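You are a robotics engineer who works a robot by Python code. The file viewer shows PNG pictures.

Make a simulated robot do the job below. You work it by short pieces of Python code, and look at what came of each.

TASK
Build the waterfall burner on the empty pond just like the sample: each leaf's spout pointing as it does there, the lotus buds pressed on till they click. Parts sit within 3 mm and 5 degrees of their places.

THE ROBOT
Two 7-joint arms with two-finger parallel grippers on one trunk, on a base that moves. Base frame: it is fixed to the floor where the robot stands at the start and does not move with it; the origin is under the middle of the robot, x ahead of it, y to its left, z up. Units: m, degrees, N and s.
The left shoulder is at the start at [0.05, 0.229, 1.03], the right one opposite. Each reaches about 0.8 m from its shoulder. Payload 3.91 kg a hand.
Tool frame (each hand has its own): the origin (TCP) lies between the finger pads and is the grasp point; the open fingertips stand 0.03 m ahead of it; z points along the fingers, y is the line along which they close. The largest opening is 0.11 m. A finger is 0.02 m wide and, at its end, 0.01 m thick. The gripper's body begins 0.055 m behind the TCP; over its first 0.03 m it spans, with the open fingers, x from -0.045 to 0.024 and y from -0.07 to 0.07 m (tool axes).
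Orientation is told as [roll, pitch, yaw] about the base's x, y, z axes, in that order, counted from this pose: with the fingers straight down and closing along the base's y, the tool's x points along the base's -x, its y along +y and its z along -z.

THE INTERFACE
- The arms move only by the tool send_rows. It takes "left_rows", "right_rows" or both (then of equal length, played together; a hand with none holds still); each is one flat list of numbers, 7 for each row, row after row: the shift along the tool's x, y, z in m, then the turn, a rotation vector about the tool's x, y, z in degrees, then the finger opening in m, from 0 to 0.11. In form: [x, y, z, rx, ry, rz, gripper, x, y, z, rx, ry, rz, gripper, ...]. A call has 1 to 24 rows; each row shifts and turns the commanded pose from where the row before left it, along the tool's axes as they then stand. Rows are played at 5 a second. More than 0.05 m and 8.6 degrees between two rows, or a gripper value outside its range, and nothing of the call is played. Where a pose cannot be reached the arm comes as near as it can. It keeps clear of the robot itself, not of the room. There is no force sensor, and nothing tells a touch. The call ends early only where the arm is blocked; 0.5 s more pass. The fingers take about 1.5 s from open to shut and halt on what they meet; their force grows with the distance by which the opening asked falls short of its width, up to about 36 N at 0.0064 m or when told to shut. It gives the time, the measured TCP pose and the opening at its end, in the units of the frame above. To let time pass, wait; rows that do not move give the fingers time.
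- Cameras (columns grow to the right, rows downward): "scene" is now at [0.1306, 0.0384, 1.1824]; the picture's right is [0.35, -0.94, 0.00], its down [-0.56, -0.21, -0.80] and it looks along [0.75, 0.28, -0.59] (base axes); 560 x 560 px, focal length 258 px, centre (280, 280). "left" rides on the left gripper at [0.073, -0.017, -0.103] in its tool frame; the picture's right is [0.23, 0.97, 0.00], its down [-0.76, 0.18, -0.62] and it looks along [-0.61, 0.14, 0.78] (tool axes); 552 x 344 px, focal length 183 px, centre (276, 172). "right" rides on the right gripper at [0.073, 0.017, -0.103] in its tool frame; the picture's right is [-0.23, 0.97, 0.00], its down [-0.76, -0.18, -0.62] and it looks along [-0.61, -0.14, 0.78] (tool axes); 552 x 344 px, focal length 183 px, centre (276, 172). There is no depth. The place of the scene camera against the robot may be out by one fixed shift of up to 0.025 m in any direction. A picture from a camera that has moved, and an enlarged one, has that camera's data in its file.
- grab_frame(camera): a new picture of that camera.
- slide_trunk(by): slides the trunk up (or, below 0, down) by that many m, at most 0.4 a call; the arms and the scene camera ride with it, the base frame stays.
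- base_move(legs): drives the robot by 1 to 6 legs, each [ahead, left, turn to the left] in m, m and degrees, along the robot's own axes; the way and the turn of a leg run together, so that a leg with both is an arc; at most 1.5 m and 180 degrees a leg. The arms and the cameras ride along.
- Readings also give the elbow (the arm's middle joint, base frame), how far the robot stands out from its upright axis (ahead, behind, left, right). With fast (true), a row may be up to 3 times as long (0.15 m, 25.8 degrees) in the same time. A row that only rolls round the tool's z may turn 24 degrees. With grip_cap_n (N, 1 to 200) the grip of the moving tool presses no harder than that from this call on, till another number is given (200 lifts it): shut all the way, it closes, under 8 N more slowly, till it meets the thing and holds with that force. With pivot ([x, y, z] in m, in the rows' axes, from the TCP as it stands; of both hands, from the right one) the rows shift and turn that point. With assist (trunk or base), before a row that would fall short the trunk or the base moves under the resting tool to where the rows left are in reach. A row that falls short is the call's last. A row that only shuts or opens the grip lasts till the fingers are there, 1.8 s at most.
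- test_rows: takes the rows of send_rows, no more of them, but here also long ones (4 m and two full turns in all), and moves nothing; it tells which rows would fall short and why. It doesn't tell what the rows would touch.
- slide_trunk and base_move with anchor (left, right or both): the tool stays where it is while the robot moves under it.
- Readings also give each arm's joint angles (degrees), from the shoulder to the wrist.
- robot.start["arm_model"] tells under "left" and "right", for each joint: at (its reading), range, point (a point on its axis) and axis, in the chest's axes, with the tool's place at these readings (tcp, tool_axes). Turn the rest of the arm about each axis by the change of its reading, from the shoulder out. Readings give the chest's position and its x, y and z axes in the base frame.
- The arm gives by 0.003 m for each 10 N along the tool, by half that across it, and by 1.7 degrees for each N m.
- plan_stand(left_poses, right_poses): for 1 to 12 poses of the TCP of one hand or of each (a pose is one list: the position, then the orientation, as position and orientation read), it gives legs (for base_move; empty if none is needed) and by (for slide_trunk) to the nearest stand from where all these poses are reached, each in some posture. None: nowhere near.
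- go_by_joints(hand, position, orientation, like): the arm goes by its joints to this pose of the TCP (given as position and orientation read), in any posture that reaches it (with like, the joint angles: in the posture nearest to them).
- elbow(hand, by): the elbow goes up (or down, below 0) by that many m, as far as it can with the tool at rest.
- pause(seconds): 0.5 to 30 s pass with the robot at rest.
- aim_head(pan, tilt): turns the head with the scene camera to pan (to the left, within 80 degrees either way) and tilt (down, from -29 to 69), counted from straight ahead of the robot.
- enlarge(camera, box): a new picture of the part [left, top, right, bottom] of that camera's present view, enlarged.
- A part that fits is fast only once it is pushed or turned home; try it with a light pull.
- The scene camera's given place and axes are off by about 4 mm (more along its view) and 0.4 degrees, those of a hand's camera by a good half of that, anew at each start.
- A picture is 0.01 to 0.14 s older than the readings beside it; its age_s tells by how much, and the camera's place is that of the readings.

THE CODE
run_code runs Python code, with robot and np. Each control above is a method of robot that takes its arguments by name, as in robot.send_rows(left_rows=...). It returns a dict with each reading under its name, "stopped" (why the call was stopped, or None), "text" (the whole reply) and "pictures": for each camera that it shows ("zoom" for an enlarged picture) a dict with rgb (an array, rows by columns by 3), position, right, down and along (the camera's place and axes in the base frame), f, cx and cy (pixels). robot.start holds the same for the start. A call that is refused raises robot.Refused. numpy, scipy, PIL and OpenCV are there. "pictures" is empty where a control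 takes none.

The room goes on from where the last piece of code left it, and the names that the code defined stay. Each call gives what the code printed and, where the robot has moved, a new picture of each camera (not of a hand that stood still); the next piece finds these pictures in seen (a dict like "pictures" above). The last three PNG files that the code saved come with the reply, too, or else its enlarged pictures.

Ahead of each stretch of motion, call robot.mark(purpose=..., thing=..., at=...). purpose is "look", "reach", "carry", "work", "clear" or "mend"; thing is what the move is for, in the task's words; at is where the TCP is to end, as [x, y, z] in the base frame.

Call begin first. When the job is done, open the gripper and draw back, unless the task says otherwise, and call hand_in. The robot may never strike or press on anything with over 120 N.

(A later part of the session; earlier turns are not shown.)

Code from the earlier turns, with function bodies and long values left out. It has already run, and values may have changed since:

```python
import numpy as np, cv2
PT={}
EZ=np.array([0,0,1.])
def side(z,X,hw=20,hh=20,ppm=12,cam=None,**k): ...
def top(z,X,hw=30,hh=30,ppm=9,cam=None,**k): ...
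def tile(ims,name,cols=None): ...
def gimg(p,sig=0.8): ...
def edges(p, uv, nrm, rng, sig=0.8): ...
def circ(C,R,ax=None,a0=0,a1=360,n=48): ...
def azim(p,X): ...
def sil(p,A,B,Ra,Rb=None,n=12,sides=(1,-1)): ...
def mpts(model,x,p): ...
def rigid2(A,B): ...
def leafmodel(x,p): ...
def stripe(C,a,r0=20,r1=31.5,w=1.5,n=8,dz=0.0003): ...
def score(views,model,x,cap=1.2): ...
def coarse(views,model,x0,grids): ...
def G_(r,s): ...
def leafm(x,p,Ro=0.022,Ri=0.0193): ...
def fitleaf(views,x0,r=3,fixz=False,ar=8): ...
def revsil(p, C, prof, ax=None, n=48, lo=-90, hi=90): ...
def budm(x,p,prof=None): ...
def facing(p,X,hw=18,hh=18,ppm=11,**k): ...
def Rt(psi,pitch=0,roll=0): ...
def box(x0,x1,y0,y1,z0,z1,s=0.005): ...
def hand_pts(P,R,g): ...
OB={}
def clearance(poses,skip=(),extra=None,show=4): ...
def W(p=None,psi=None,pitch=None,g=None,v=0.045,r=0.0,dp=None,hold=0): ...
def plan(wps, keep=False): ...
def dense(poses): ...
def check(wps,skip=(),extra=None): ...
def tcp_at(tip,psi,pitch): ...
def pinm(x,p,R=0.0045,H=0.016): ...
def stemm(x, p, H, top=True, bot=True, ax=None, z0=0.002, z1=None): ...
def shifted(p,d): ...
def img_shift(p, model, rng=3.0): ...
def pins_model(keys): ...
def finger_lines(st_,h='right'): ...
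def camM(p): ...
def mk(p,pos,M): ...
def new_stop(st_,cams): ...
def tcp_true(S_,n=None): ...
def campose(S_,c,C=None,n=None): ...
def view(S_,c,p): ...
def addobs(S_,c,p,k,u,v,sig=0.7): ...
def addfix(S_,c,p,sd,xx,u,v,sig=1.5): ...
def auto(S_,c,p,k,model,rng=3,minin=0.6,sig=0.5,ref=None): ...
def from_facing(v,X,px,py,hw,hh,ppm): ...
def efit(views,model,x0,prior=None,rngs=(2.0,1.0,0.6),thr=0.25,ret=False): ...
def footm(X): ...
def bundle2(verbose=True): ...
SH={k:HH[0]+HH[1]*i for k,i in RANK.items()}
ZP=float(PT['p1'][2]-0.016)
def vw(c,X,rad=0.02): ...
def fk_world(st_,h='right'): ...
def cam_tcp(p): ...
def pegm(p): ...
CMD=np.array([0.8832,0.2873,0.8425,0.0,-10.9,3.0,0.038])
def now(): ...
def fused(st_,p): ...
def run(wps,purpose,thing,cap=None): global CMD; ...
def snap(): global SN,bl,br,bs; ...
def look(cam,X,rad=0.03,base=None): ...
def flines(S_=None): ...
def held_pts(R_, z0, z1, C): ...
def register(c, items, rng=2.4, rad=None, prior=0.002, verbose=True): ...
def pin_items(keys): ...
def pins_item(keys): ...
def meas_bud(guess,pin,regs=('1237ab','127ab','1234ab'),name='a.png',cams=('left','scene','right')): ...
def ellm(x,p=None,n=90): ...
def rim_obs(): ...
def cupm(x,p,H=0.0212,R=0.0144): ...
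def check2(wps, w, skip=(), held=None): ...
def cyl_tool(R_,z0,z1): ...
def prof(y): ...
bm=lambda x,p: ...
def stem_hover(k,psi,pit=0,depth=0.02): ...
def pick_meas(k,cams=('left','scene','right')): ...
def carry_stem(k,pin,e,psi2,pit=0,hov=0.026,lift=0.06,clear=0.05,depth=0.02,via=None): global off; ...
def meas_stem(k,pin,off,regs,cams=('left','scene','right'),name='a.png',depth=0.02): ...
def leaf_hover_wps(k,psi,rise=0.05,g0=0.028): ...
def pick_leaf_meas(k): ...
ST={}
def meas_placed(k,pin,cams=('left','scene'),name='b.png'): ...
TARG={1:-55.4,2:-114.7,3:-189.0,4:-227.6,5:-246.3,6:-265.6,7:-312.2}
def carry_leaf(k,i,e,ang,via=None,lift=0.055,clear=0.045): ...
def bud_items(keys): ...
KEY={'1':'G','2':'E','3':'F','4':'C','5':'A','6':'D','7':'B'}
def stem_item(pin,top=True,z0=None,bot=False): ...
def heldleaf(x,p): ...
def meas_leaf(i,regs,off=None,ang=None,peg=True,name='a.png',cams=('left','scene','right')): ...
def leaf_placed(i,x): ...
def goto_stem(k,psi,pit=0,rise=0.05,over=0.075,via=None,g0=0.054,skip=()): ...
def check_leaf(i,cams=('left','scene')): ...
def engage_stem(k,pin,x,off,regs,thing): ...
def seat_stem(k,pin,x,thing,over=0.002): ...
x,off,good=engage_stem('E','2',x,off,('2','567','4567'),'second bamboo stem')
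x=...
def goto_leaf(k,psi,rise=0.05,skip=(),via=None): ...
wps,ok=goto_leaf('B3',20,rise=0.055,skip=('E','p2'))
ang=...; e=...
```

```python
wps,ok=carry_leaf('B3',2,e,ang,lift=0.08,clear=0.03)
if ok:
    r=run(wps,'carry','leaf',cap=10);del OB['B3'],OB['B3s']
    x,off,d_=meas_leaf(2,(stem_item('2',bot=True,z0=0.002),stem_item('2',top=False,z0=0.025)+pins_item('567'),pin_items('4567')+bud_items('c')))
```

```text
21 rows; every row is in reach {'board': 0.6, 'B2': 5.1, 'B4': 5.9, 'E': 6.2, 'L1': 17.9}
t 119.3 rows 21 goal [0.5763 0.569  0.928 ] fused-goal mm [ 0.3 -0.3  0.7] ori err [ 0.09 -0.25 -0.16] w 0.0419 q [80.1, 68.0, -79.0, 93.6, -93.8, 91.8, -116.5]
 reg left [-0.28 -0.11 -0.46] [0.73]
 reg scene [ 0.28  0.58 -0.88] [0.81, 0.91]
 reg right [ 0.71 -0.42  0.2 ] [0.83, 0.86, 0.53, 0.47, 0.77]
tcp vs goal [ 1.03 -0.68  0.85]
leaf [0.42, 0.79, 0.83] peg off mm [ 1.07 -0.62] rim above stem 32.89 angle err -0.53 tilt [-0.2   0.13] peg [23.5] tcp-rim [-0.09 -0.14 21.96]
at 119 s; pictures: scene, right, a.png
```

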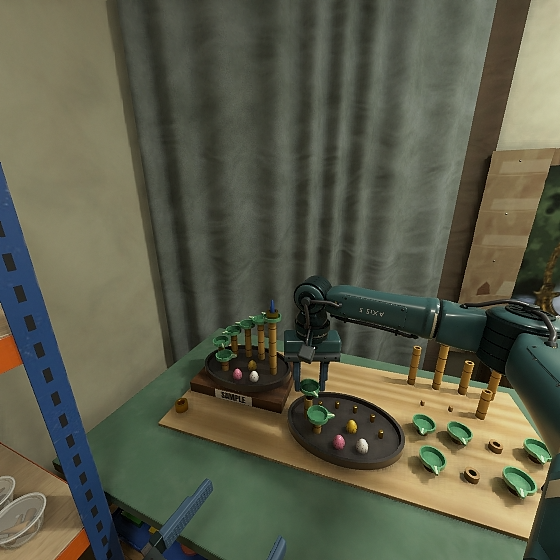

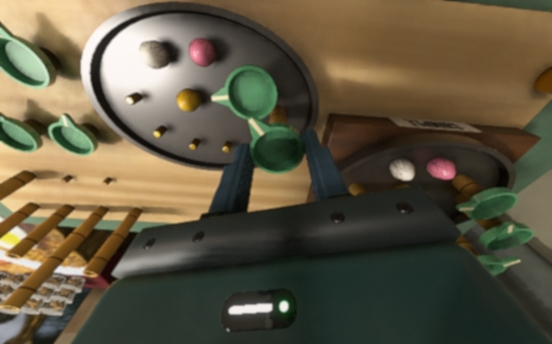

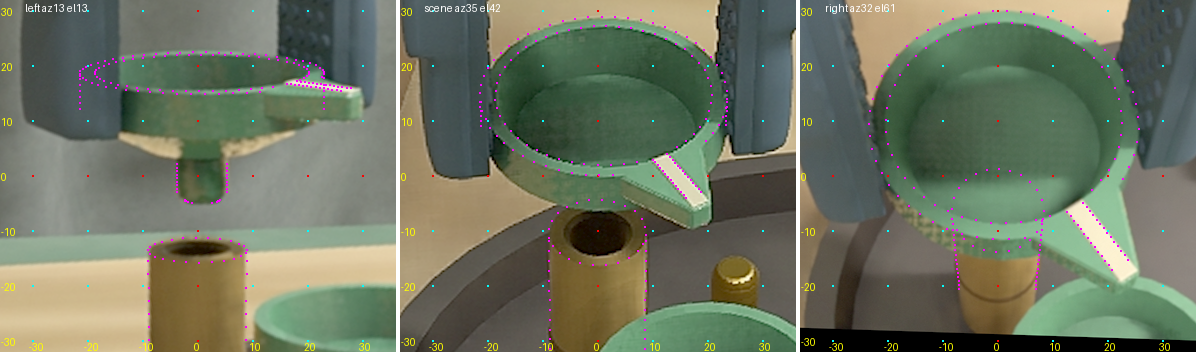

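```python
DRIFT=np.array([0.0002,0.0004])
def engage_leaf(i,x,off,d_,regs):
    h=x[2]-ST[str(i)][2]
    run([W(dp=[-d_[0]+DRIFT[0],-d_[1]+DRIFT[1],-(h-0.027)],psi=CMD[5]+TARG[i]-x[3],v=0.006),W(dp=[0,0,-0.0075],v=0.0026)],'carry','leaf')
    x,off,d_=meas_leaf(i,regs,off,peg=False)
    return x,off,d_,(x[2]-ST[str(i)][2]<0.0211 and np.linalg.norm(d_[:2])<0.0012)
def seat_leaf(i,x,off,d_,regs,over=0.0016):
    h=x[2]-ST[str(i)][2]-0.0142;c_=x[:2]-PT['p%d'%i][:2]
    run([W(dp=[-0.7*d_[0],-0.7*d_[1]+0.0002,-0.002],v=0.003,r=0.0005),W(dp=[0,0,-(h+over-0.002)],v=0.0025)],'carry','leaf')
    x,off,d_=meas_leaf(i,regs,off,peg=False,name='b.png');leaf_placed(i,x);return x
regs=(stem_item('2',top=False,bot=True,z0=0.002),stem_item('2',top=False,z0=0.025)+pins_item('567'),pin_items('4567')+bud_items('c'))
x,off,d_,good=engage_leaf(2,x,off,d_,regs)
if good:x=seat_leaf(2,x,off,d_,regs)
```

```text
t 120.3 rows 4 goal [0.5755 0.57   0.9146] fused-goal mm [ 1.2 -0.9 -0. ] ori err [ 0.08 -0.3  -0.17] w 0.0419 q [78.5, 67.8, -79.5, 93.4, -94.5, 89.8, -117.0]
 reg left [-0.27 -0.01 -0.63] [0.87]
 reg scene [ 0.41  0.64 -1.04] [0.41, 0.94]
 reg right [ 0.05 -0.55 -0.13] [0.83, 0.69, 0.5, 0.5, 0.81]
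tcp vs goal [ 1.28 -1.43 -0.17]
leaf [0.46, 0.79, 0.83] peg off mm [ 0.52 -0.34] rim above stem 18.48 angle err 0.06 tilt [-0.22  0.06] peg [] tcp-rim [-0.13 -0.16 21.96]
t 121.3 rows 3 goal [0.5751 0.5705 0.9087] fused-goal mm [-0.2  0.7  1.6] ori err [ 0.03 -0.34 -0.16] w 0.0419 q [78.1, 67.3, -79.7, 93.1, -94.9, 89.4, -116.8]
 reg left [-0.1  -0.56 -0.74] [0.65]
 reg scene [ 1.17  0.85 -1.75] [0.34, 0.94]
 reg right [ 0.25 -0.84 -0.08] [0.83, 0.83, 0.67, 0.53, 0.75]
tcp vs goal [ 0.1  -0.14  1.54]
leaf [0.54, 0.71, 0.68] peg off mm [-1.03  1.19] rim above stem 14.41 angle err -0.01 tilt [-0.37  0.16] peg [] tcp-rim [-0.16 -0.02 21.86]
at 121 s; pictures: scene, right, a.png, b.png
```

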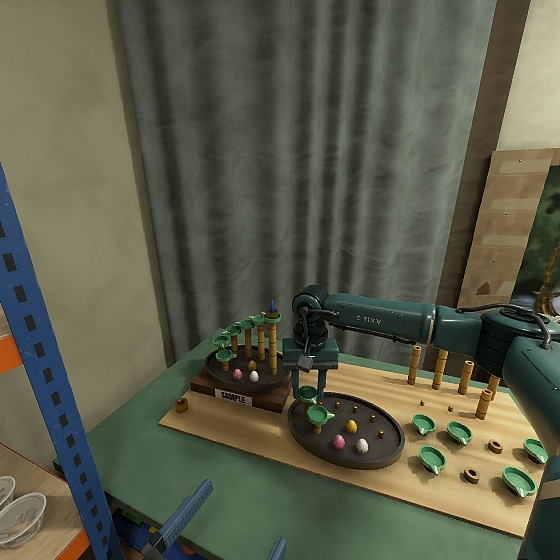

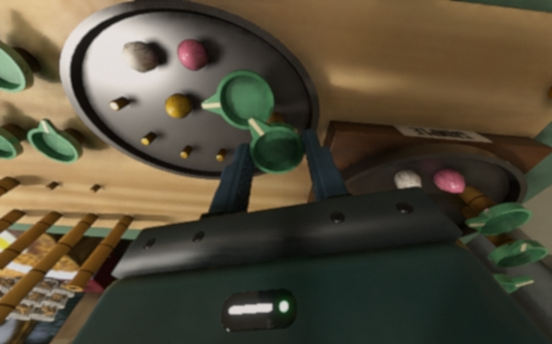

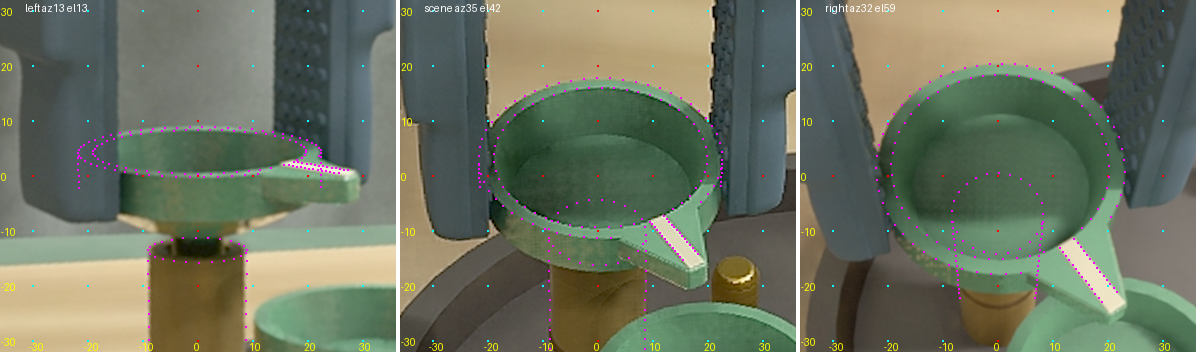

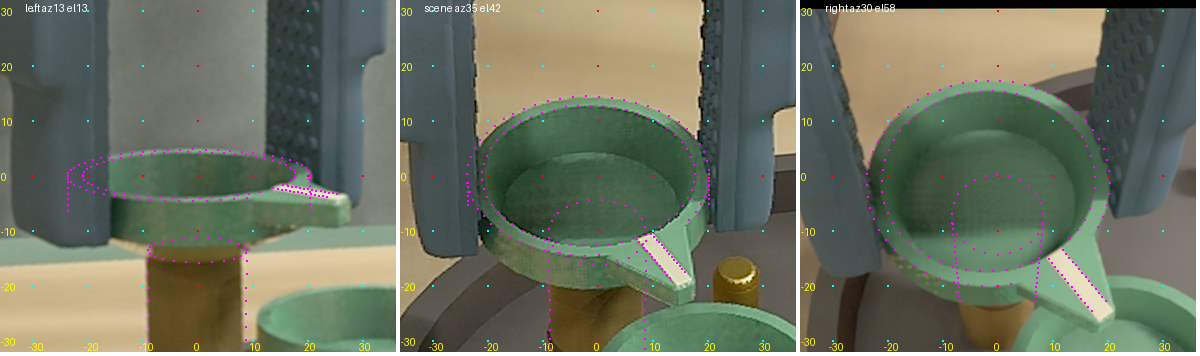

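```python
wps,ok=goto_stem('F',-8,rise=0.05,over=0.07,skip=('L2','L2s'))
if ok:
    r=run(wps,'reach','third bamboo stem',cap=12);e=pick_meas('F')
    register('left',pins_item('4567'));register('scene',pins_item('4567'));check_leaf(1);check_leaf(2)
```

```text
16 rows; every row is in reach {'F': 9.7, 'L1': 12.6, 'E': 17.3, 'L1s': 28.2, 'G': 31.8}
19 rows; every row is in reach {'L1': 12.6, 'E': 17.3, 'L1s': 28.2, 'G': 31.8, 'D': 32.8}
t 125.1 rows 16 goal [0.8559 0.2842 0.9161] fused-goal mm [ 0.5 -0.6  1.6] ori err [ 0.   -0.28  0.02] w 0.0352 q [75.8, 105.0, -85.4, 70.6, -83.7, 82.5, -125.6]
 reg right [-0.78 -0.66  0.16] [0.86, 0.67]
true-goal mm [-0.23 -1.27  1.81]
 reg left [-0.26 -0.43 -0.98] [0.76]
 reg scene [ 0.27  0.55 -0.69] [0.88]
leaf 1 [0.81, 0.92] off pin mm [ 1.09 -0.81] rim above floor 45.6 want 45.7 angle err -0.23 tilt [-0.1  0.2]
leaf 2 [0.86, 0.97] off pin mm [ 0.02 -0.27] rim above floor 65.5 want 65.7 angle err -0.09 tilt [-0.  0.]
at 125 s; pictures: scene, right, a.png
```

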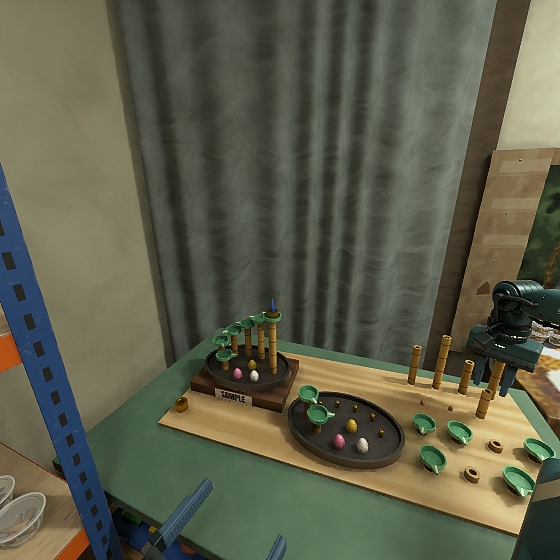

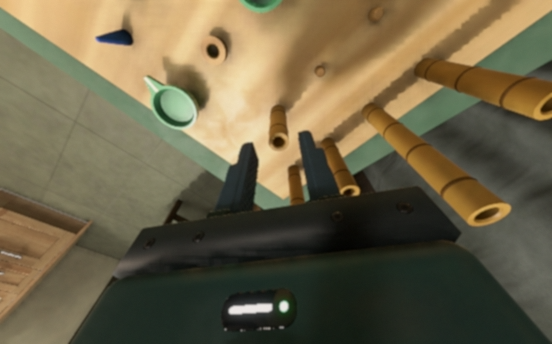

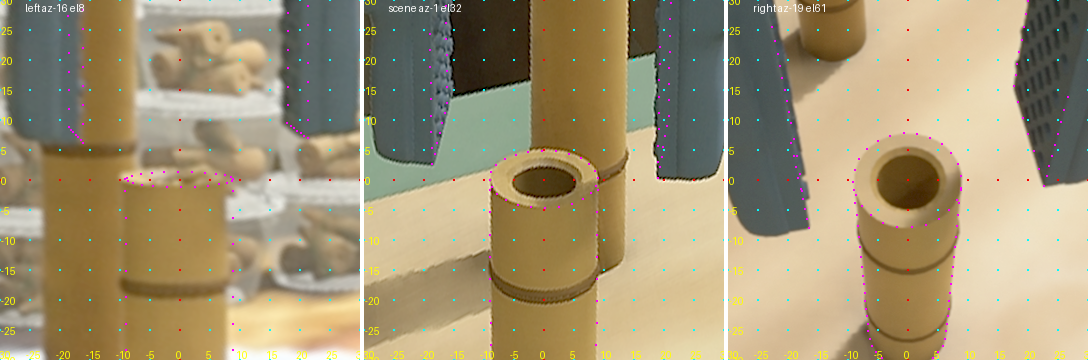

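```python
wps,ok=carry_stem('F','3',e,-28,lift=0.07,clear=0.045)
if ok:
    r=run(wps,'carry','third bamboo stem',cap=12);del OB['F']
    x,off=meas_stem('F','3',off,('456','4567','467'))
```

```text
22 rows; every row is in reach {'board': -0.9, 'p3': 9.2, 'L2': 9.9, 'E': 21.7, 'rim11': 27.0}
t 131.8 rows 22 goal [0.6154 0.5635 0.9267] fused-goal mm [-1.2  1.9  0. ] ori err [ 0.26 -0.19  0.06] w 0.0169 q [77.4, 69.6, -76.0, 88.7, -94.7, 92.0, -52.5]
 reg left [-0.22 -0.45 -0.89] [0.68]
 reg scene [-0.13  0.38 -0.47] [0.9]
 reg right [-0.87  0.13  2.73] [0.22, 0.0, 0.94]
tcp vs goal [-2.08  1.99  2.75]
stem [0.24, 0.67, 0.35] off pin mm [-0.03  0.71] above floor 23.69 lean deg [ 0.13 -0.26] tcp-foot [-2.05  1.28 83.38]
at 132 s; pictures: scene, right, a.png
```

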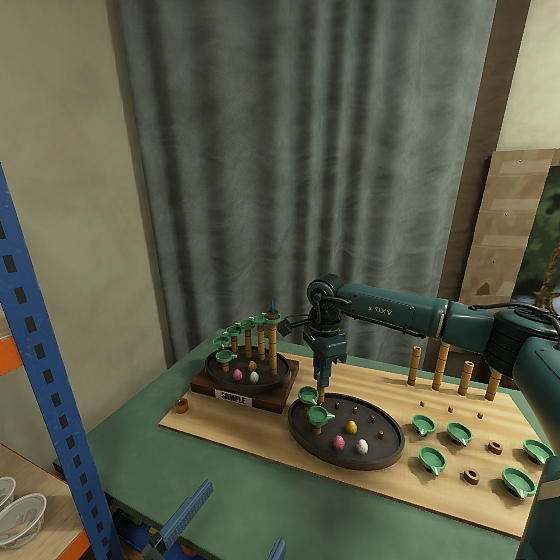

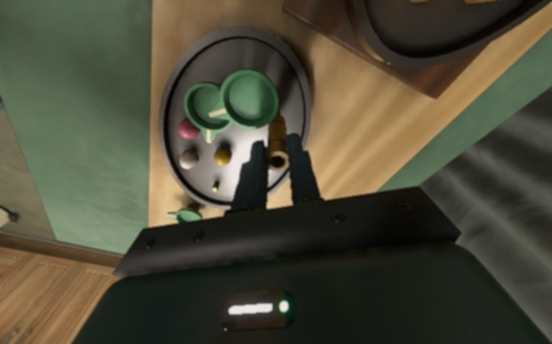

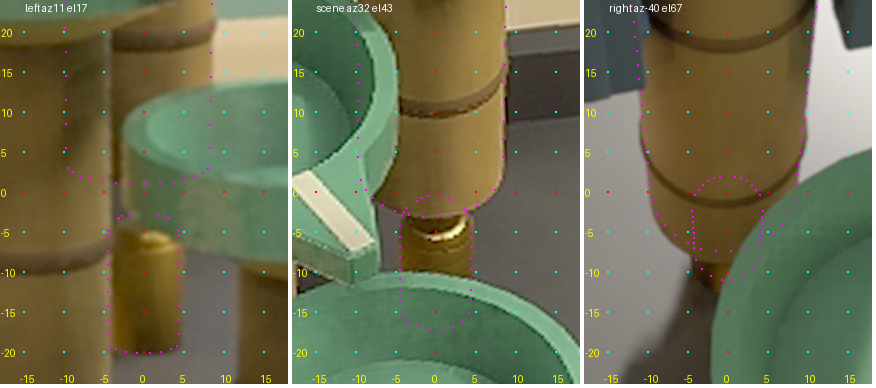

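```python
LP={}
def leaf_item(i):return [(LP[i][:3],0.034,lambda p:leafm(LP[i],p))]
register('left',pins_item('456'));register('scene',pins_item('4567'))
for i in(1,2):LP[i]=check_leaf(i)[:4]
def meas_stem(k,pin,off,regs,cams=('left','scene','right'),name='a.png',depth=0.02):
    for c,it in zip(('left','scene','right'),regs):
        if it:register(c,it)
    P,R=tcp_true(SN);print('tcp vs goal',((P-now()[0])*1e3).round(2))
    g=P-off;H_=SH[k];ex=np.array([np.cos(np.radians(CMD[5])),np.sin(np.radians(CMD[5])),0]);ey=np.cross(EZ,ex);ly=float(R[:,1]@EZ)*-1
    def m(x,p):
        ax=EZ+ex*x[3]+ey*(ly+x[4]);ax/=np.linalg.norm(ax);return stemm(x,p,H_,top=False,ax=ax,z1=H_-depth-0.003)+([circ(x[:3]+ax*H_,0.009,a0=azim(p,g)-50,a1=azim(p,g)+50,n=12)] if p['cam']=='right' else [])
    Vv=[vw(c,g+[0,0,H_*0.4],H_*0.45+0.015) for c in cams]+[vw(c,g,0.02) for c in cams if H_>0.08]
    x=coarse(Vv,m,np.r_[g,0,0],{0:G_(3,0.6),1:G_(3,0.6),2:G_(1.8,0.6)});x,inl=efit(Vv,m,x,prior=lambda y:y[3:]/[0.02,0.004],rngs=(1,0.7,0.6))
    print('stem',inl,'off pin mm',((x[:3]-PT['p'+pin])*1e3).round(2)[:2],'above floor',round((x[2]-ZP)*1e3,2),'lean deg',np.degrees([x[3],ly+x[4]]).round(2),'tcp-foot',((P-x[:3])*1e3).round(2))
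    tile([facing(v,np.r_[PT['p'+pin][:2],ZP+0.02],18,24,8,marks=mpts(m,x,v)+[a for a,b in pins_model(pin)(v)],gam=0.6) for v in Vv[-len(cams):]],name)
    return x,P-x[:3]
SN['n']['right'][:]=0
regs=(pins_item('456'),pins_item('4567'),leaf_item(2)+bud_items('bc')+pin_items('7'))
x,off=meas_stem('F','3',np.array([0,0,SH['F']+0.01]),regs)
```

```text
reg left [ 0.04  0.01 -0.02] [0.68]
 reg scene [ 0.09  0.04 -0.1 ] [0.89]
leaf 1 [0.82, 0.92] off pin mm [ 0.92 -0.84] rim above floor 45.7 want 45.7 angle err -0.22 tilt [0.  0.2]
leaf 2 [0.83, 0.94] off pin mm [-0.09 -0.3 ] rim above floor 65.6 want 65.7 angle err -0.23 tilt [-0.1  0.2]
 reg left [ 0.05 -0.01 -0.01] [0.68]
 reg scene [ 0.07  0.02 -0.07] [0.89]
 reg right [ 0.55 -1.69  0.78] [0.65, 0.33, 0.77, 0.22]
tcp vs goal [-0.66  0.17  0.79]
stem [0.2, 0.67, 0.6] off pin mm [-0.44  0.39] above floor 24.15 lean deg [ 0.39 -0.04] tcp-foot [-0.22 -0.22 80.96]
at 132 s; pictures: a.png
```

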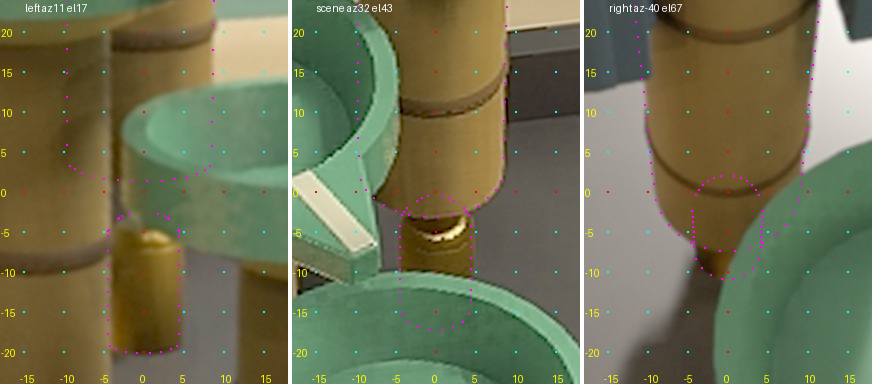

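```python
def engage_stem(k,pin,x,off,regs,thing,extra=(0,0)):
    d_=x[:2]-PT['p'+pin][:2];h=x[2]-ZP
    run([W(dp=[-d_[0]+DRIFT[0]+extra[0],-d_[1]+DRIFT[1]+extra[1],-(h-0.019)],v=0.006),W(dp=[0,0,-0.0075],v=0.0026)],'carry',thing)
    x,off=meas_stem(k,pin,off,regs)
    return x,off,(x[2]-ZP<0.0128) and np.linalg.norm(x[:2]-PT['p'+pin][:2])<0.0013
def seat_stem(k,pin,x,thing,over=0.0016):
    e=x[:2]-PT['p'+pin][:2]
    run([W(dp=[-e[0]*0.5+0.0002,-e[1]*0.5+0.0003,-(x[2]-ZP-0.003)],v=0.0045,r=0.001),W(dp=[0,0,-0.003-over],v=0.0025)],'carry',thing)
    OB[k]=[*PT['p'+pin][:2],0.0095,ZP,ZP+SH[k]]
x,off,good=engage_stem('F','3',x,off,regs,'third bamboo stem')
if good:
    seat_stem('F','3',x,'third bamboo stem');x,o2=meas_stem('F','3',off,regs,name='b.png')
```

```text
t 132.9 rows 4 goal [0.616  0.5635 0.914 ] fused-goal mm [-1.5  1.9  1.6] ori err [ 0.25 -0.16  0.02] w 0.0169 q [76.1, 69.6, -76.5, 88.6, -95.1, 90.3, -52.6]
 reg left [-0.18 -0.45 -0.83] [0.66]
 reg scene [-0.03  0.39 -0.45] [0.88]
 reg right [ 0.48 -1.86  0.04] [0.65, 0.48, 0.69, 0.25]
tcp vs goal [-1.04  0.05  1.61]
stem [0.37, 0.54, 0.59] off pin mm [-0.17  0.36] above floor 12.06 lean deg [ 0.51 -0.14] tcp-foot [-0.23 -0.29 81.22]
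t 134.0 rows 4 goal [0.6163 0.5636 0.9004] fused-goal mm [-0.3  0.2  2.7] ori err [ 0.29 -0.23  0.06] w 0.0169 q [74.7, 69.6, -76.9, 88.2, -95.5, 88.5, -52.9]
 reg left [-0.22 -0.41 -0.85] [0.68]
 reg scene [ 0.11  0.4  -0.54] [0.9]
 reg right [ 0.29 -1.22  0.27] [0.78, 0.29, 0.67, 0.19]
tcp vs goal [-0.04 -0.97  2.93]
stem [0.46, 0.33, 0.45] off pin mm [ 0.42 -0.36] above floor 0.03 lean deg [1.05 0.01] tcp-foot [ 0.46 -0.48 80.92]
at 134 s; pictures: scene, right, a.png, b.png
```

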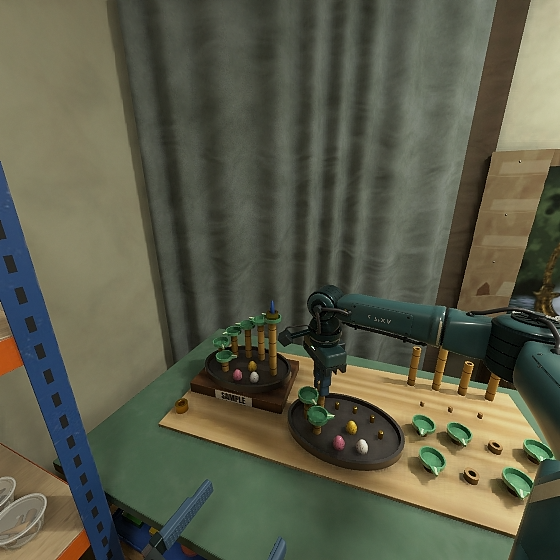

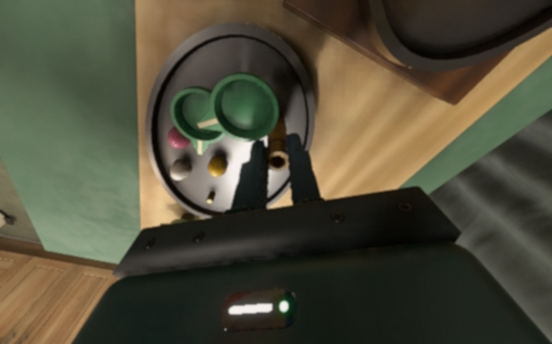

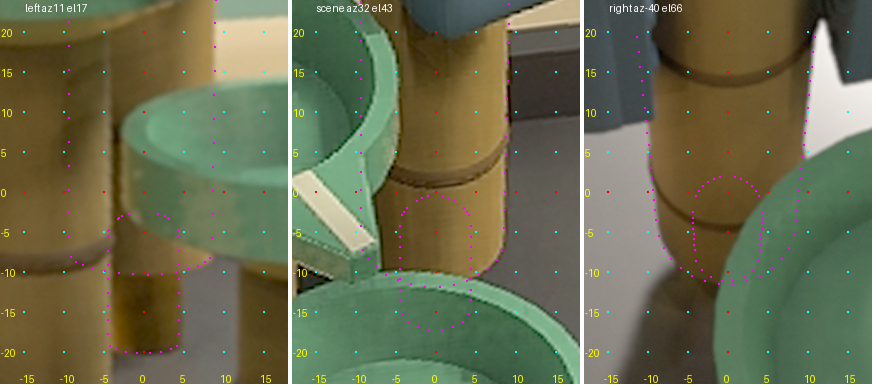

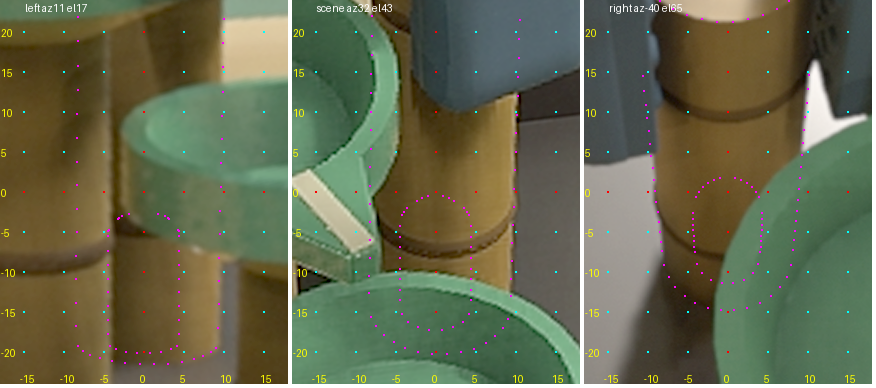

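```python
wps,ok=goto_leaf('F1',3,rise=0.05,skip=('F','p3'))
if ok:
    r=run(wps,'reach','leaf',cap=10);e,ang=pick_leaf_meas('F1')
    register('left',pins_item('456'));register('scene',pins_item('456'));meas_placed('F','3');check_leaf(2)
```

```text
13 rows; every row is in reach {'L2': 7.3, 'F1': 9.3, 'rim43': 16.0, 'rim44': 16.3, 'rim42': 16.4}
15 rows; every row is in reach {'L2': 7.3, 'rim43': 9.5, 'rim44': 10.1, 'rim42': 10.3, 'rim41': 11.8}
t 137.3 rows 13 goal [0.6495 0.3359 0.8748] fused-goal mm [-0. -1.  2.] ori err [ 0.03  0.04 -0.04] w 0.0538 q [72.5, 111.8, -90.3, 118.8, -92.3, 72.4, -94.5]
leaf F1 [0.93] angle -154.5 true-goal mm [-0.41 -2.06  2.76]
 reg left [-0.28 -0.41 -0.79] [0.71]
 reg scene [-0.2   0.32 -0.22] [0.92]
placed F [0.51, 0.67] foot off [-0.02 -0.44  0.08] lean [0.58 0.31] top off [ 0.71 -0.06 71.4 ]
leaf 2 [0.82, 0.96] off pin mm [-0.14 -0.28] rim above floor 65.7 want 65.7 angle err -0.1 tilt [-0.1 -0. ]
at 137 s; pictures: scene, right, a.png, b.png
```

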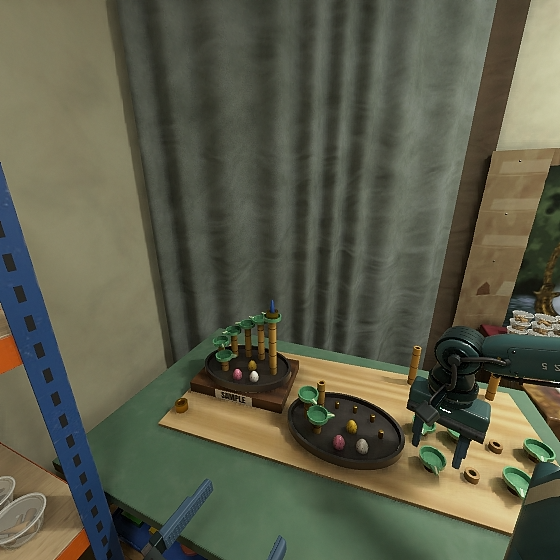

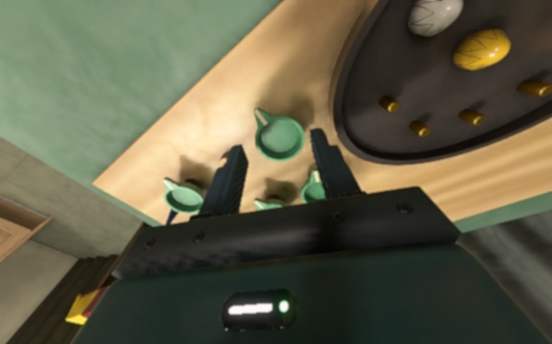

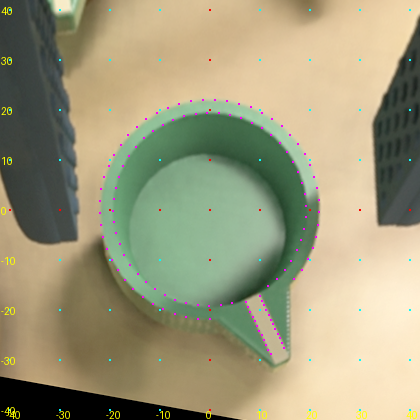

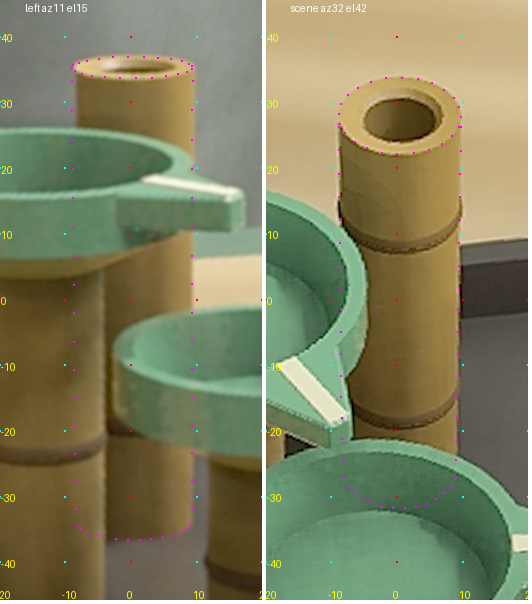

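```python
wps,ok=carry_leaf('F1',3,e,ang,lift=0.09,clear=0.03)
if ok:
    r=run(wps,'carry','leaf',cap=10);del OB['F1'],OB['F1s']
    def stemtop_item(pin,L=0.008,top=True):
        T_=ST[pin];return [(T_,0.02,lambda p:[sil(p,T_-[0,0,L],T_-[0,0,0.001],0.009,n=10)]+([circ(T_,0.009,n=24)] if top else []))]
    regs=(stemtop_item('3')+leaf_item(2),stemtop_item('3',0.03,False)+leaf_item(2)+pins_item('456'),leaf_item(1)+bud_items('abc'))
    x,off,d_=meas_leaf(3,regs)
```

```text
18 rows; every row is in reach {'board': -0.8, 'F': 6.1, 'rim43': 7.5, 'rim42': 8.3, 'rim44': 8.4}
t 142.7 rows 18 goal [0.6161 0.5634 0.9478] fused-goal mm [-1.1 -1.4 -1.1] ori err [-0.14 -0.17  0.15] w 0.0422 q [77.5, 69.7, -73.0, 88.8, -94.5, 95.4, -49.3]
 reg left [-3.11 -1.06 -0.18] [0.57, 0.82]
 reg scene [ 0.02  0.43 -0.55] [0.75, 0.98, 0.94]
 reg right [ 0.41 -0.29 -0.61] [0.77, 0.5, 0.29, 0.48]
tcp vs goal [-0.69 -1.69 -1.76]
leaf [0.47, 0.56, 0.84] peg off mm [ 0.1  -2.29] rim above stem 31.15 angle err 0.04 tilt [-0.2  -0.29] peg [23.6] tcp-rim [-0.68  0.52 21.09]
at 143 s; pictures: scene, right, a.png
```

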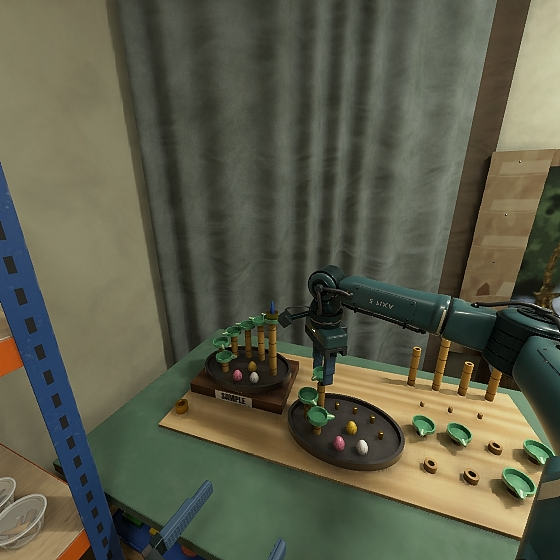

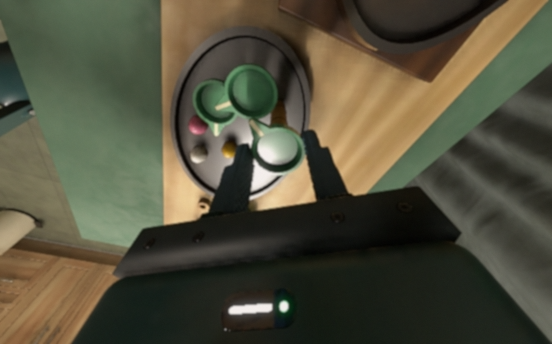

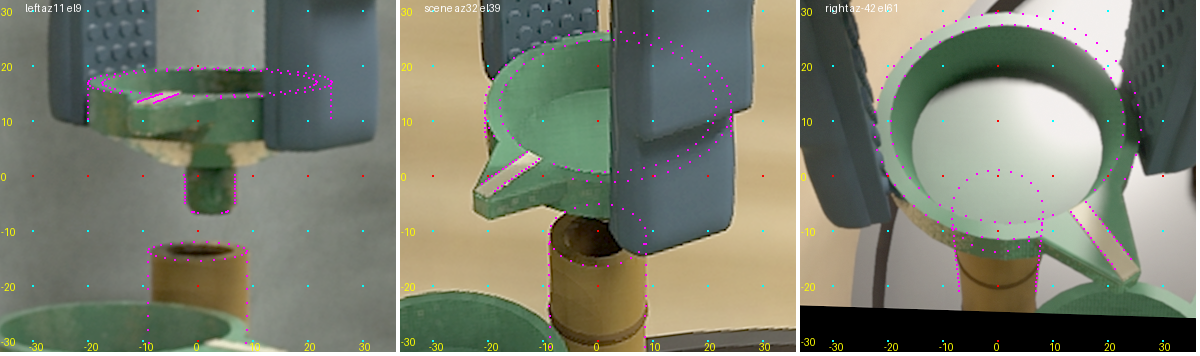

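```python
d_[1]+=0.0003
regs=(leaf_item(2)+leaf_item(1),stemtop_item('3',0.03,False)+leaf_item(2)+pins_item('456'),leaf_item(2)+leaf_item(1)+bud_items('ab'))
x,off,d_,good=engage_leaf(3,x,off,d_,regs)
def seat_leaf(i,x,off,d_,regs,over=0.0014):
    h=x[2]-ST[str(i)][2]-0.0142
    run([W(dp=[-0.4*d_[0]+0.0002,-0.4*d_[1]+0.0001,-0.002],v=0.003,r=0.0005),W(dp=[0,0,-(h+over-0.002)],v=0.0025)],'carry','leaf')
    x,off,d_=meas_leaf(i,regs,off,peg=False,name='b.png');leaf_placed(i,x);return x
if good:x=seat_leaf(3,x,off,d_,regs)
```

```text
t 143.8 rows 4 goal [0.6162 0.5658 0.9361] fused-goal mm [-1.4  1.  -0. ] ori err [-0.13 -0.12  0.23] w 0.0422 q [76.6, 69.0, -73.3, 87.9, -95.0, 94.1, -49.6]
 reg left [-0.38 -0.55 -0.84] [0.82, 0.81]
 reg scene [ 0.1   0.47 -0.63] [0.15, 0.97, 0.93]
 reg right [ 0.66 -1.53 -0.15] [0.75, 0.81, 0.5, 0.35]
tcp vs goal [-0.74 -0.5  -0.15]
leaf [0.48, 0.59, 0.8] peg off mm [0.04 1.38] rim above stem 21.15 angle err 0.03 tilt [-0.12 -0.05] peg [] tcp-rim [-0.66  0.45 21.04]
at 144 s; pictures: scene, right, a.png
```

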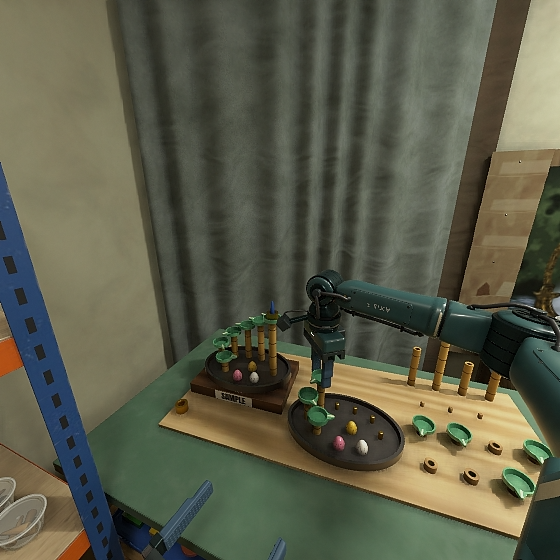

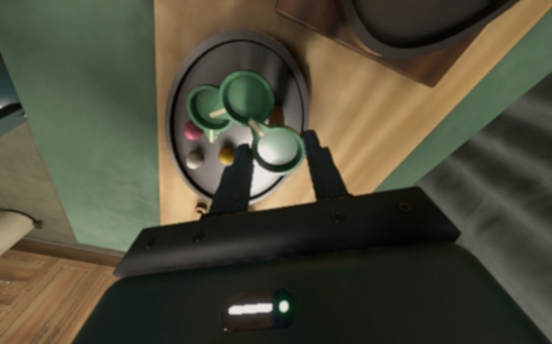

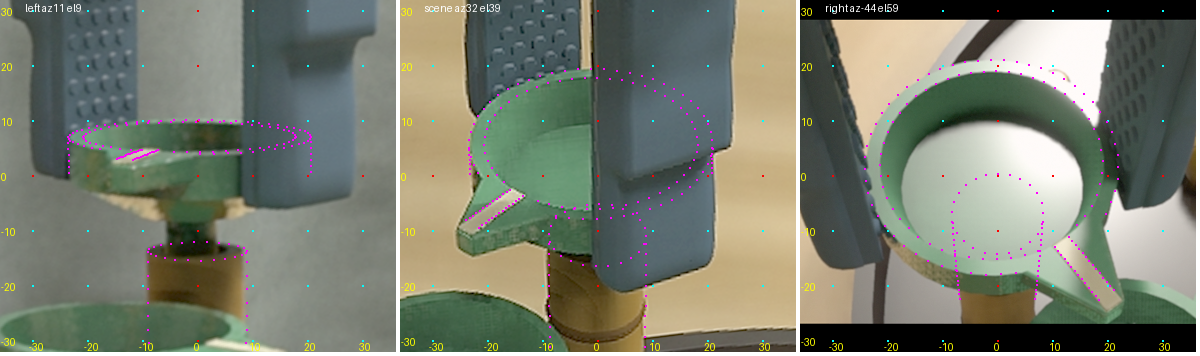

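```python
run([W(dp=[0,-0.0011,0],v=0.001)],'carry','leaf')
x,off,d_=meas_leaf(3,regs,off,peg=False)
if x[2]-ST['3'][2]<0.0207 and np.linalg.norm(d_[:2])<0.001:x=seat_leaf(3,x,off,d_,regs)
```

```text
t 144.6 rows 2 goal [0.6162 0.5647 0.9361] fused-goal mm [-0.7  0.1  0.2] ori err [-0.13 -0.15  0.24] w 0.0422 q [76.5, 69.2, -73.3, 88.2, -94.9, 94.0, -49.5]
 reg left [-0.57 -0.41 -0.81] [0.83, 0.81]
 reg scene [ 0.02  0.41 -0.56] [0.65, 0.97, 0.94]
 reg right [-0.05 -0.84 -0.59] [0.74, 0.75, 0.52, 0.35]
tcp vs goal [-0.76 -0.71 -0.44]
leaf [0.44, 0.57, 0.83] peg off mm [0.01 0.1 ] rim above stem 20.93 angle err 0.02 tilt [-0.12 -0.06] peg [] tcp-rim [-0.64  0.43 20.98]
at 145 s; pictures: scene, a.png
```

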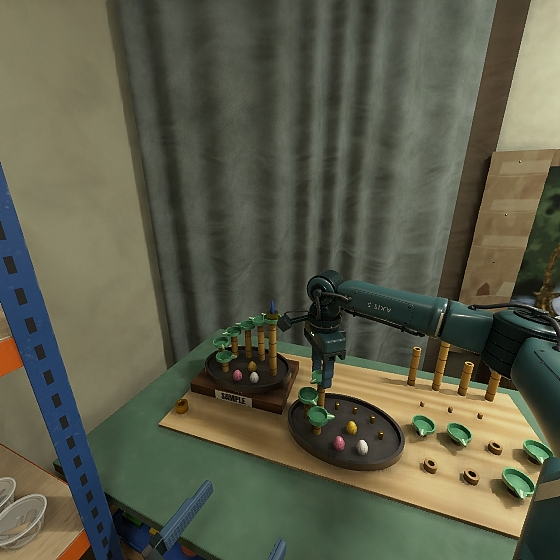

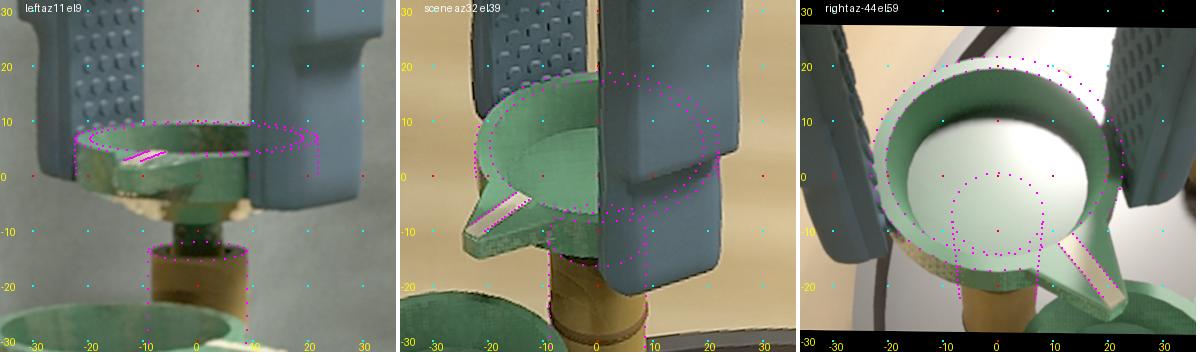

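```python
x=seat_leaf(3,x,off,d_,regs)
```

```text
t 145.8 rows 4 goal [0.6164 0.5648 0.928 ] fused-goal mm [-1.5 -0.4  0.8] ori err [-0.07 -0.07  0.16] w 0.0422 q [75.7, 69.4, -73.5, 88.2, -95.1, 93.0, -49.6]
 reg left [-0.38 -0.45 -0.91] [0.85, 0.83]
 reg scene [ 0.13  0.48 -0.57] [0.3, 0.96, 0.92]
 reg right [ 1.41 -1.01  0.28] [0.79, 0.75, 0.48, 0.38]
tcp vs goal [-0.07 -1.39  1.05]
leaf [0.49, 0.59, 0.84] peg off mm [ 0.88 -0.48] rim above stem 14.26 angle err -0.02 tilt [-0.1  -0.08] peg [] tcp-rim [-0.62  0.4  21.01]
at 146 s; pictures: scene, right, b.png
```

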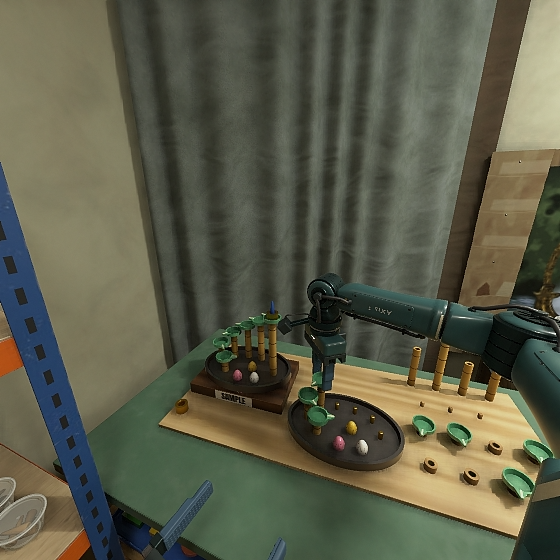

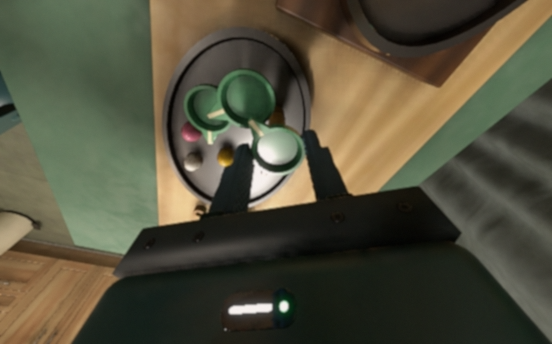

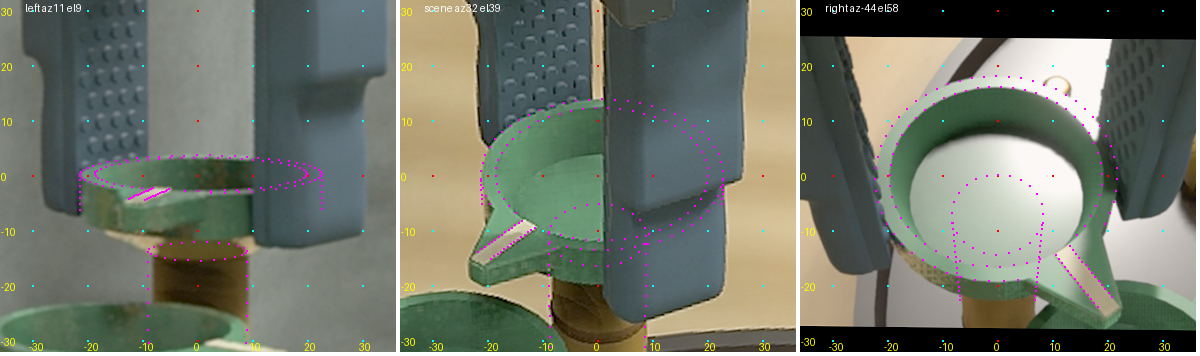

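```python
BIAS=np.array([-0.0012,-0.0011,0.0010])
wps,ok=goto_stem('C',-70,rise=0.055,over=0.085,via=[W(p=[0.82,0.34,1.0],psi=-62,r=0.06)],skip=('L3','L3s'))
if ok:
    r=run(wps,'reach','fourth bamboo stem',cap=12);e=pick_meas('C')
    register('left',pins_item('456'));register('scene',pins_item('4567'))
    for i in(1,2,3):LP[i]=check_leaf(i)[:4]
```

```text
17 rows; every row is in reach {'C': 9.7, 'L2': 13.0, 'B': 17.3, 'F': 17.4, 'L2s': 21.7}
20 rows; every row is in reach {'L2': 13.0, 'B': 17.3, 'F': 17.4, 'L2s': 21.7, 'D': 25.6}
t 149.8 rows 17 goal [0.9173 0.3295 0.9361] fused-goal mm [-1.1  2.   1.1] ori err [ 0.32  0.14 -0.17] w 0.0353 q [68.7, 85.6, -65.7, 38.7, -93.3, 90.4, -76.1]
 reg right [-1.19 -1.5  -0.76] [0.7, 0.67]
true-goal mm [-2.33  0.47  0.35]
 reg left [-0.22 -0.46 -0.81] [0.68]
 reg scene [ 0.19  0.48 -0.68] [0.92]
leaf 1 [0.79, 0.9] off pin mm [ 0.88 -0.88] rim above floor 45.8 want 45.7 angle err -0.21 tilt [0.  0.2]
leaf 2 [0.84, 0.96] off pin mm [-0.23 -0.42] rim above floor 65.8 want 65.7 angle err -0.16 tilt [-0.2  0. ]
leaf 3 [0.65, 0.95] off pin mm [ 1.04 -0.31] rim above floor 85.5 want 85.6 angle err 0.25 tilt [0.1 0.3]
at 150 s; pictures: scene, right, a.png
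```

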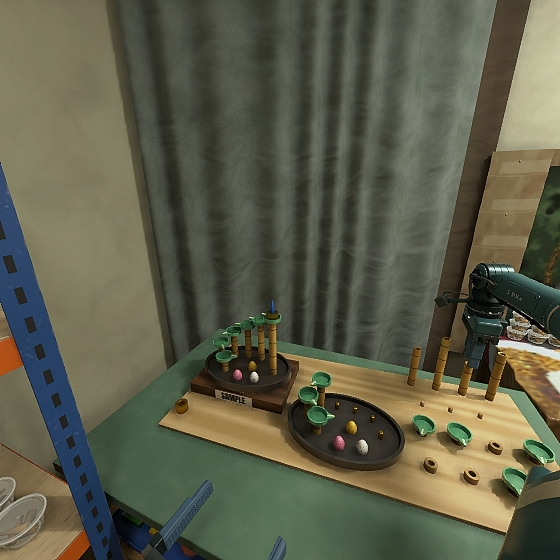

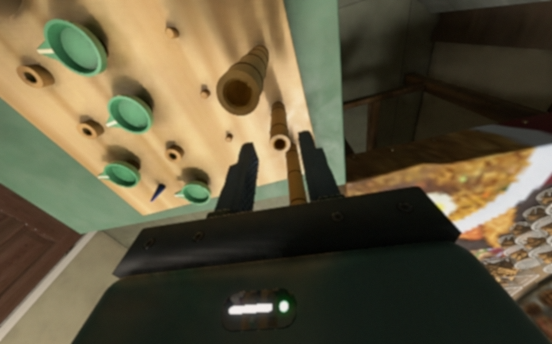

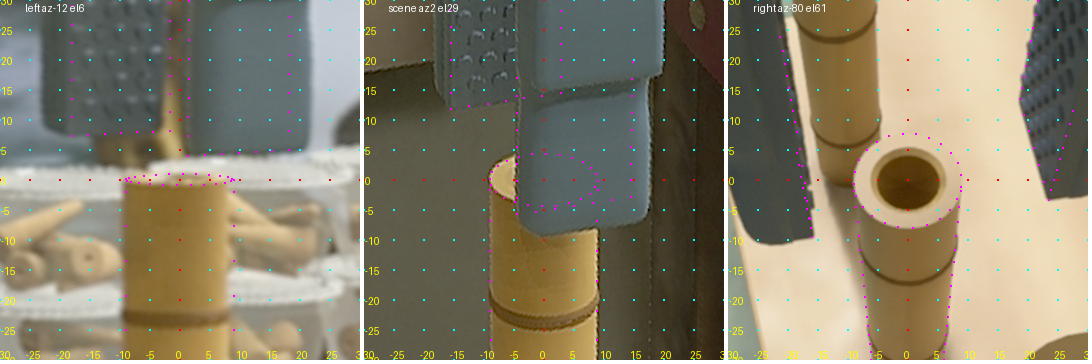

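```python
wps,ok=carry_stem('C','4',e,-67,lift=0.06,clear=0.04,via=[W(p=[0.81,0.35,0.985],r=0.06)])
if ok:
    r=run(wps,'carry','fourth bamboo stem',cap=12);del OB['C']
    regs=(pins_item('45'),pins_item('4567'),leaf_item(3)+leaf_item(1)+bud_items('ac'))
    x,off=meas_stem('C','4',off,regs)
```

```text
21 rows; every row is in reach {'board': 0.6, 'L3': 7.9, 'p4': 9.2, 'B': 20.2, 'F': 21.7}
t 156.1 rows 21 goal [0.6424 0.534  0.9466] fused-goal mm [ 0.2 -0.5  1.6] ori err [0.12 0.01 0.  ] w 0.0175 q [70.2, 75.0, -64.6, 90.6, -95.1, 96.2, -17.7]
 reg left [-0.18 -0.47 -0.82] [0.61]
 reg scene [ 0.36  0.55 -0.9 ] [0.85]
 reg right [ 0.27 -0.84 -0.83] [0.9, 0.74, 0.42, 0.46]
tcp vs goal [ 0.47 -1.31  0.81]
stem [0.59, 0.87, 0.62, 0.48, 0.83, 0.34] off pin mm [-0.32 -0.14] above floor 25.0 lean deg [-0.26  0.14] tcp-foot [  0.79  -1.18 100.08]
at 156 s; pictures: scene, right, a.png
```

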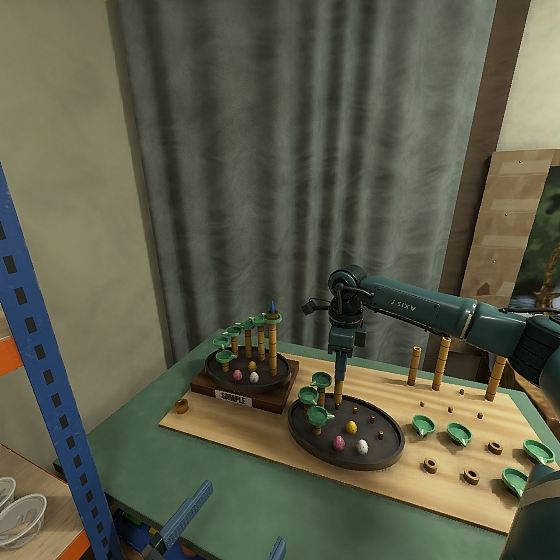

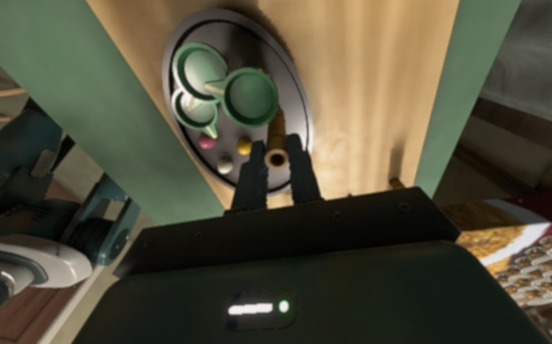

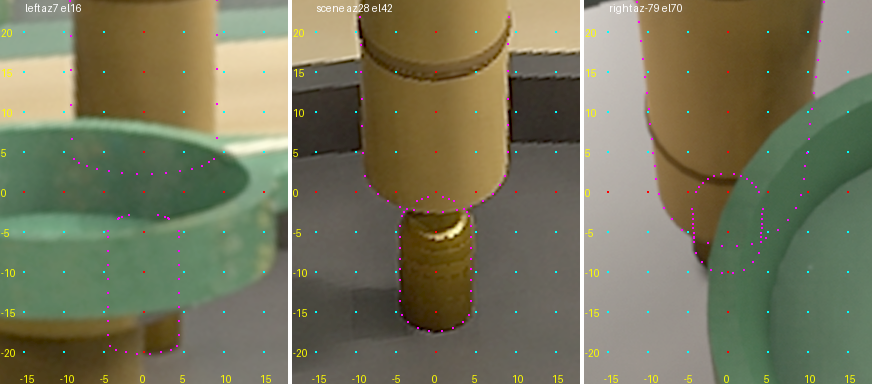

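```python
DRIFT=np.array([0.0001,0.0001])
x,off,good=engage_stem('C','4',x,off,regs,'fourth bamboo stem')
if good:
    seat_stem('C','4',x,'fourth bamboo stem');x,o2=meas_stem('C','4',off,(pins_item('5'),pins_item('567'),regs[2]),name='b.png')
```

```text
t 157.1 rows 4 goal [0.6429 0.5342 0.9331] fused-goal mm [-0.6  1.   0.2] ori err [ 0.12  0.04 -0.06] w 0.0175 q [68.7, 74.8, -65.2, 90.3, -95.6, 94.1, -17.8]
 reg left [-0.15 -0.46 -0.76] [0.58]
 reg scene [-0.15  0.33 -0.34] [0.78]
 reg right [ 0.73 -1.27 -0.28] [0.9, 0.73, 0.56, 0.52]
tcp vs goal [ 0.18 -0.27 -0.09]
stem [0.39, 0.91, 0.57, 0.41, 0.91, 0.31] off pin mm [0.14 0.54] above floor 10.51 lean deg [-0.76  0.02] tcp-foot [  0.46  -0.57 100.17]
t 158.1 rows 4 goal [0.643  0.5343 0.921 ] fused-goal mm [-0.4  0.5  1.8] ori err [0.17 0.05 0.07] w 0.0175 q [67.4, 74.8, -65.7, 90.3, -95.9, 92.4, -17.9]
 reg left [-0.23 -0.4  -0.88] [0.83]
 reg scene [-0.18  0.36 -0.4 ] [0.89]
 reg right [ 0.15 -1.07 -0.32] [0.85, 0.76, 0.38, 0.27]
tcp vs goal [-0.24 -0.6   1.45]
stem [0.5, 0.89, 0.67, 0.43, 0.89, 0.28] off pin mm [-0.02  0.2 ] above floor 0.03 lean deg [-0.83 -0.05] tcp-foot [  0.33  -0.54 100.07]
at 158 s; pictures: scene, right, a.png, b.png
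```

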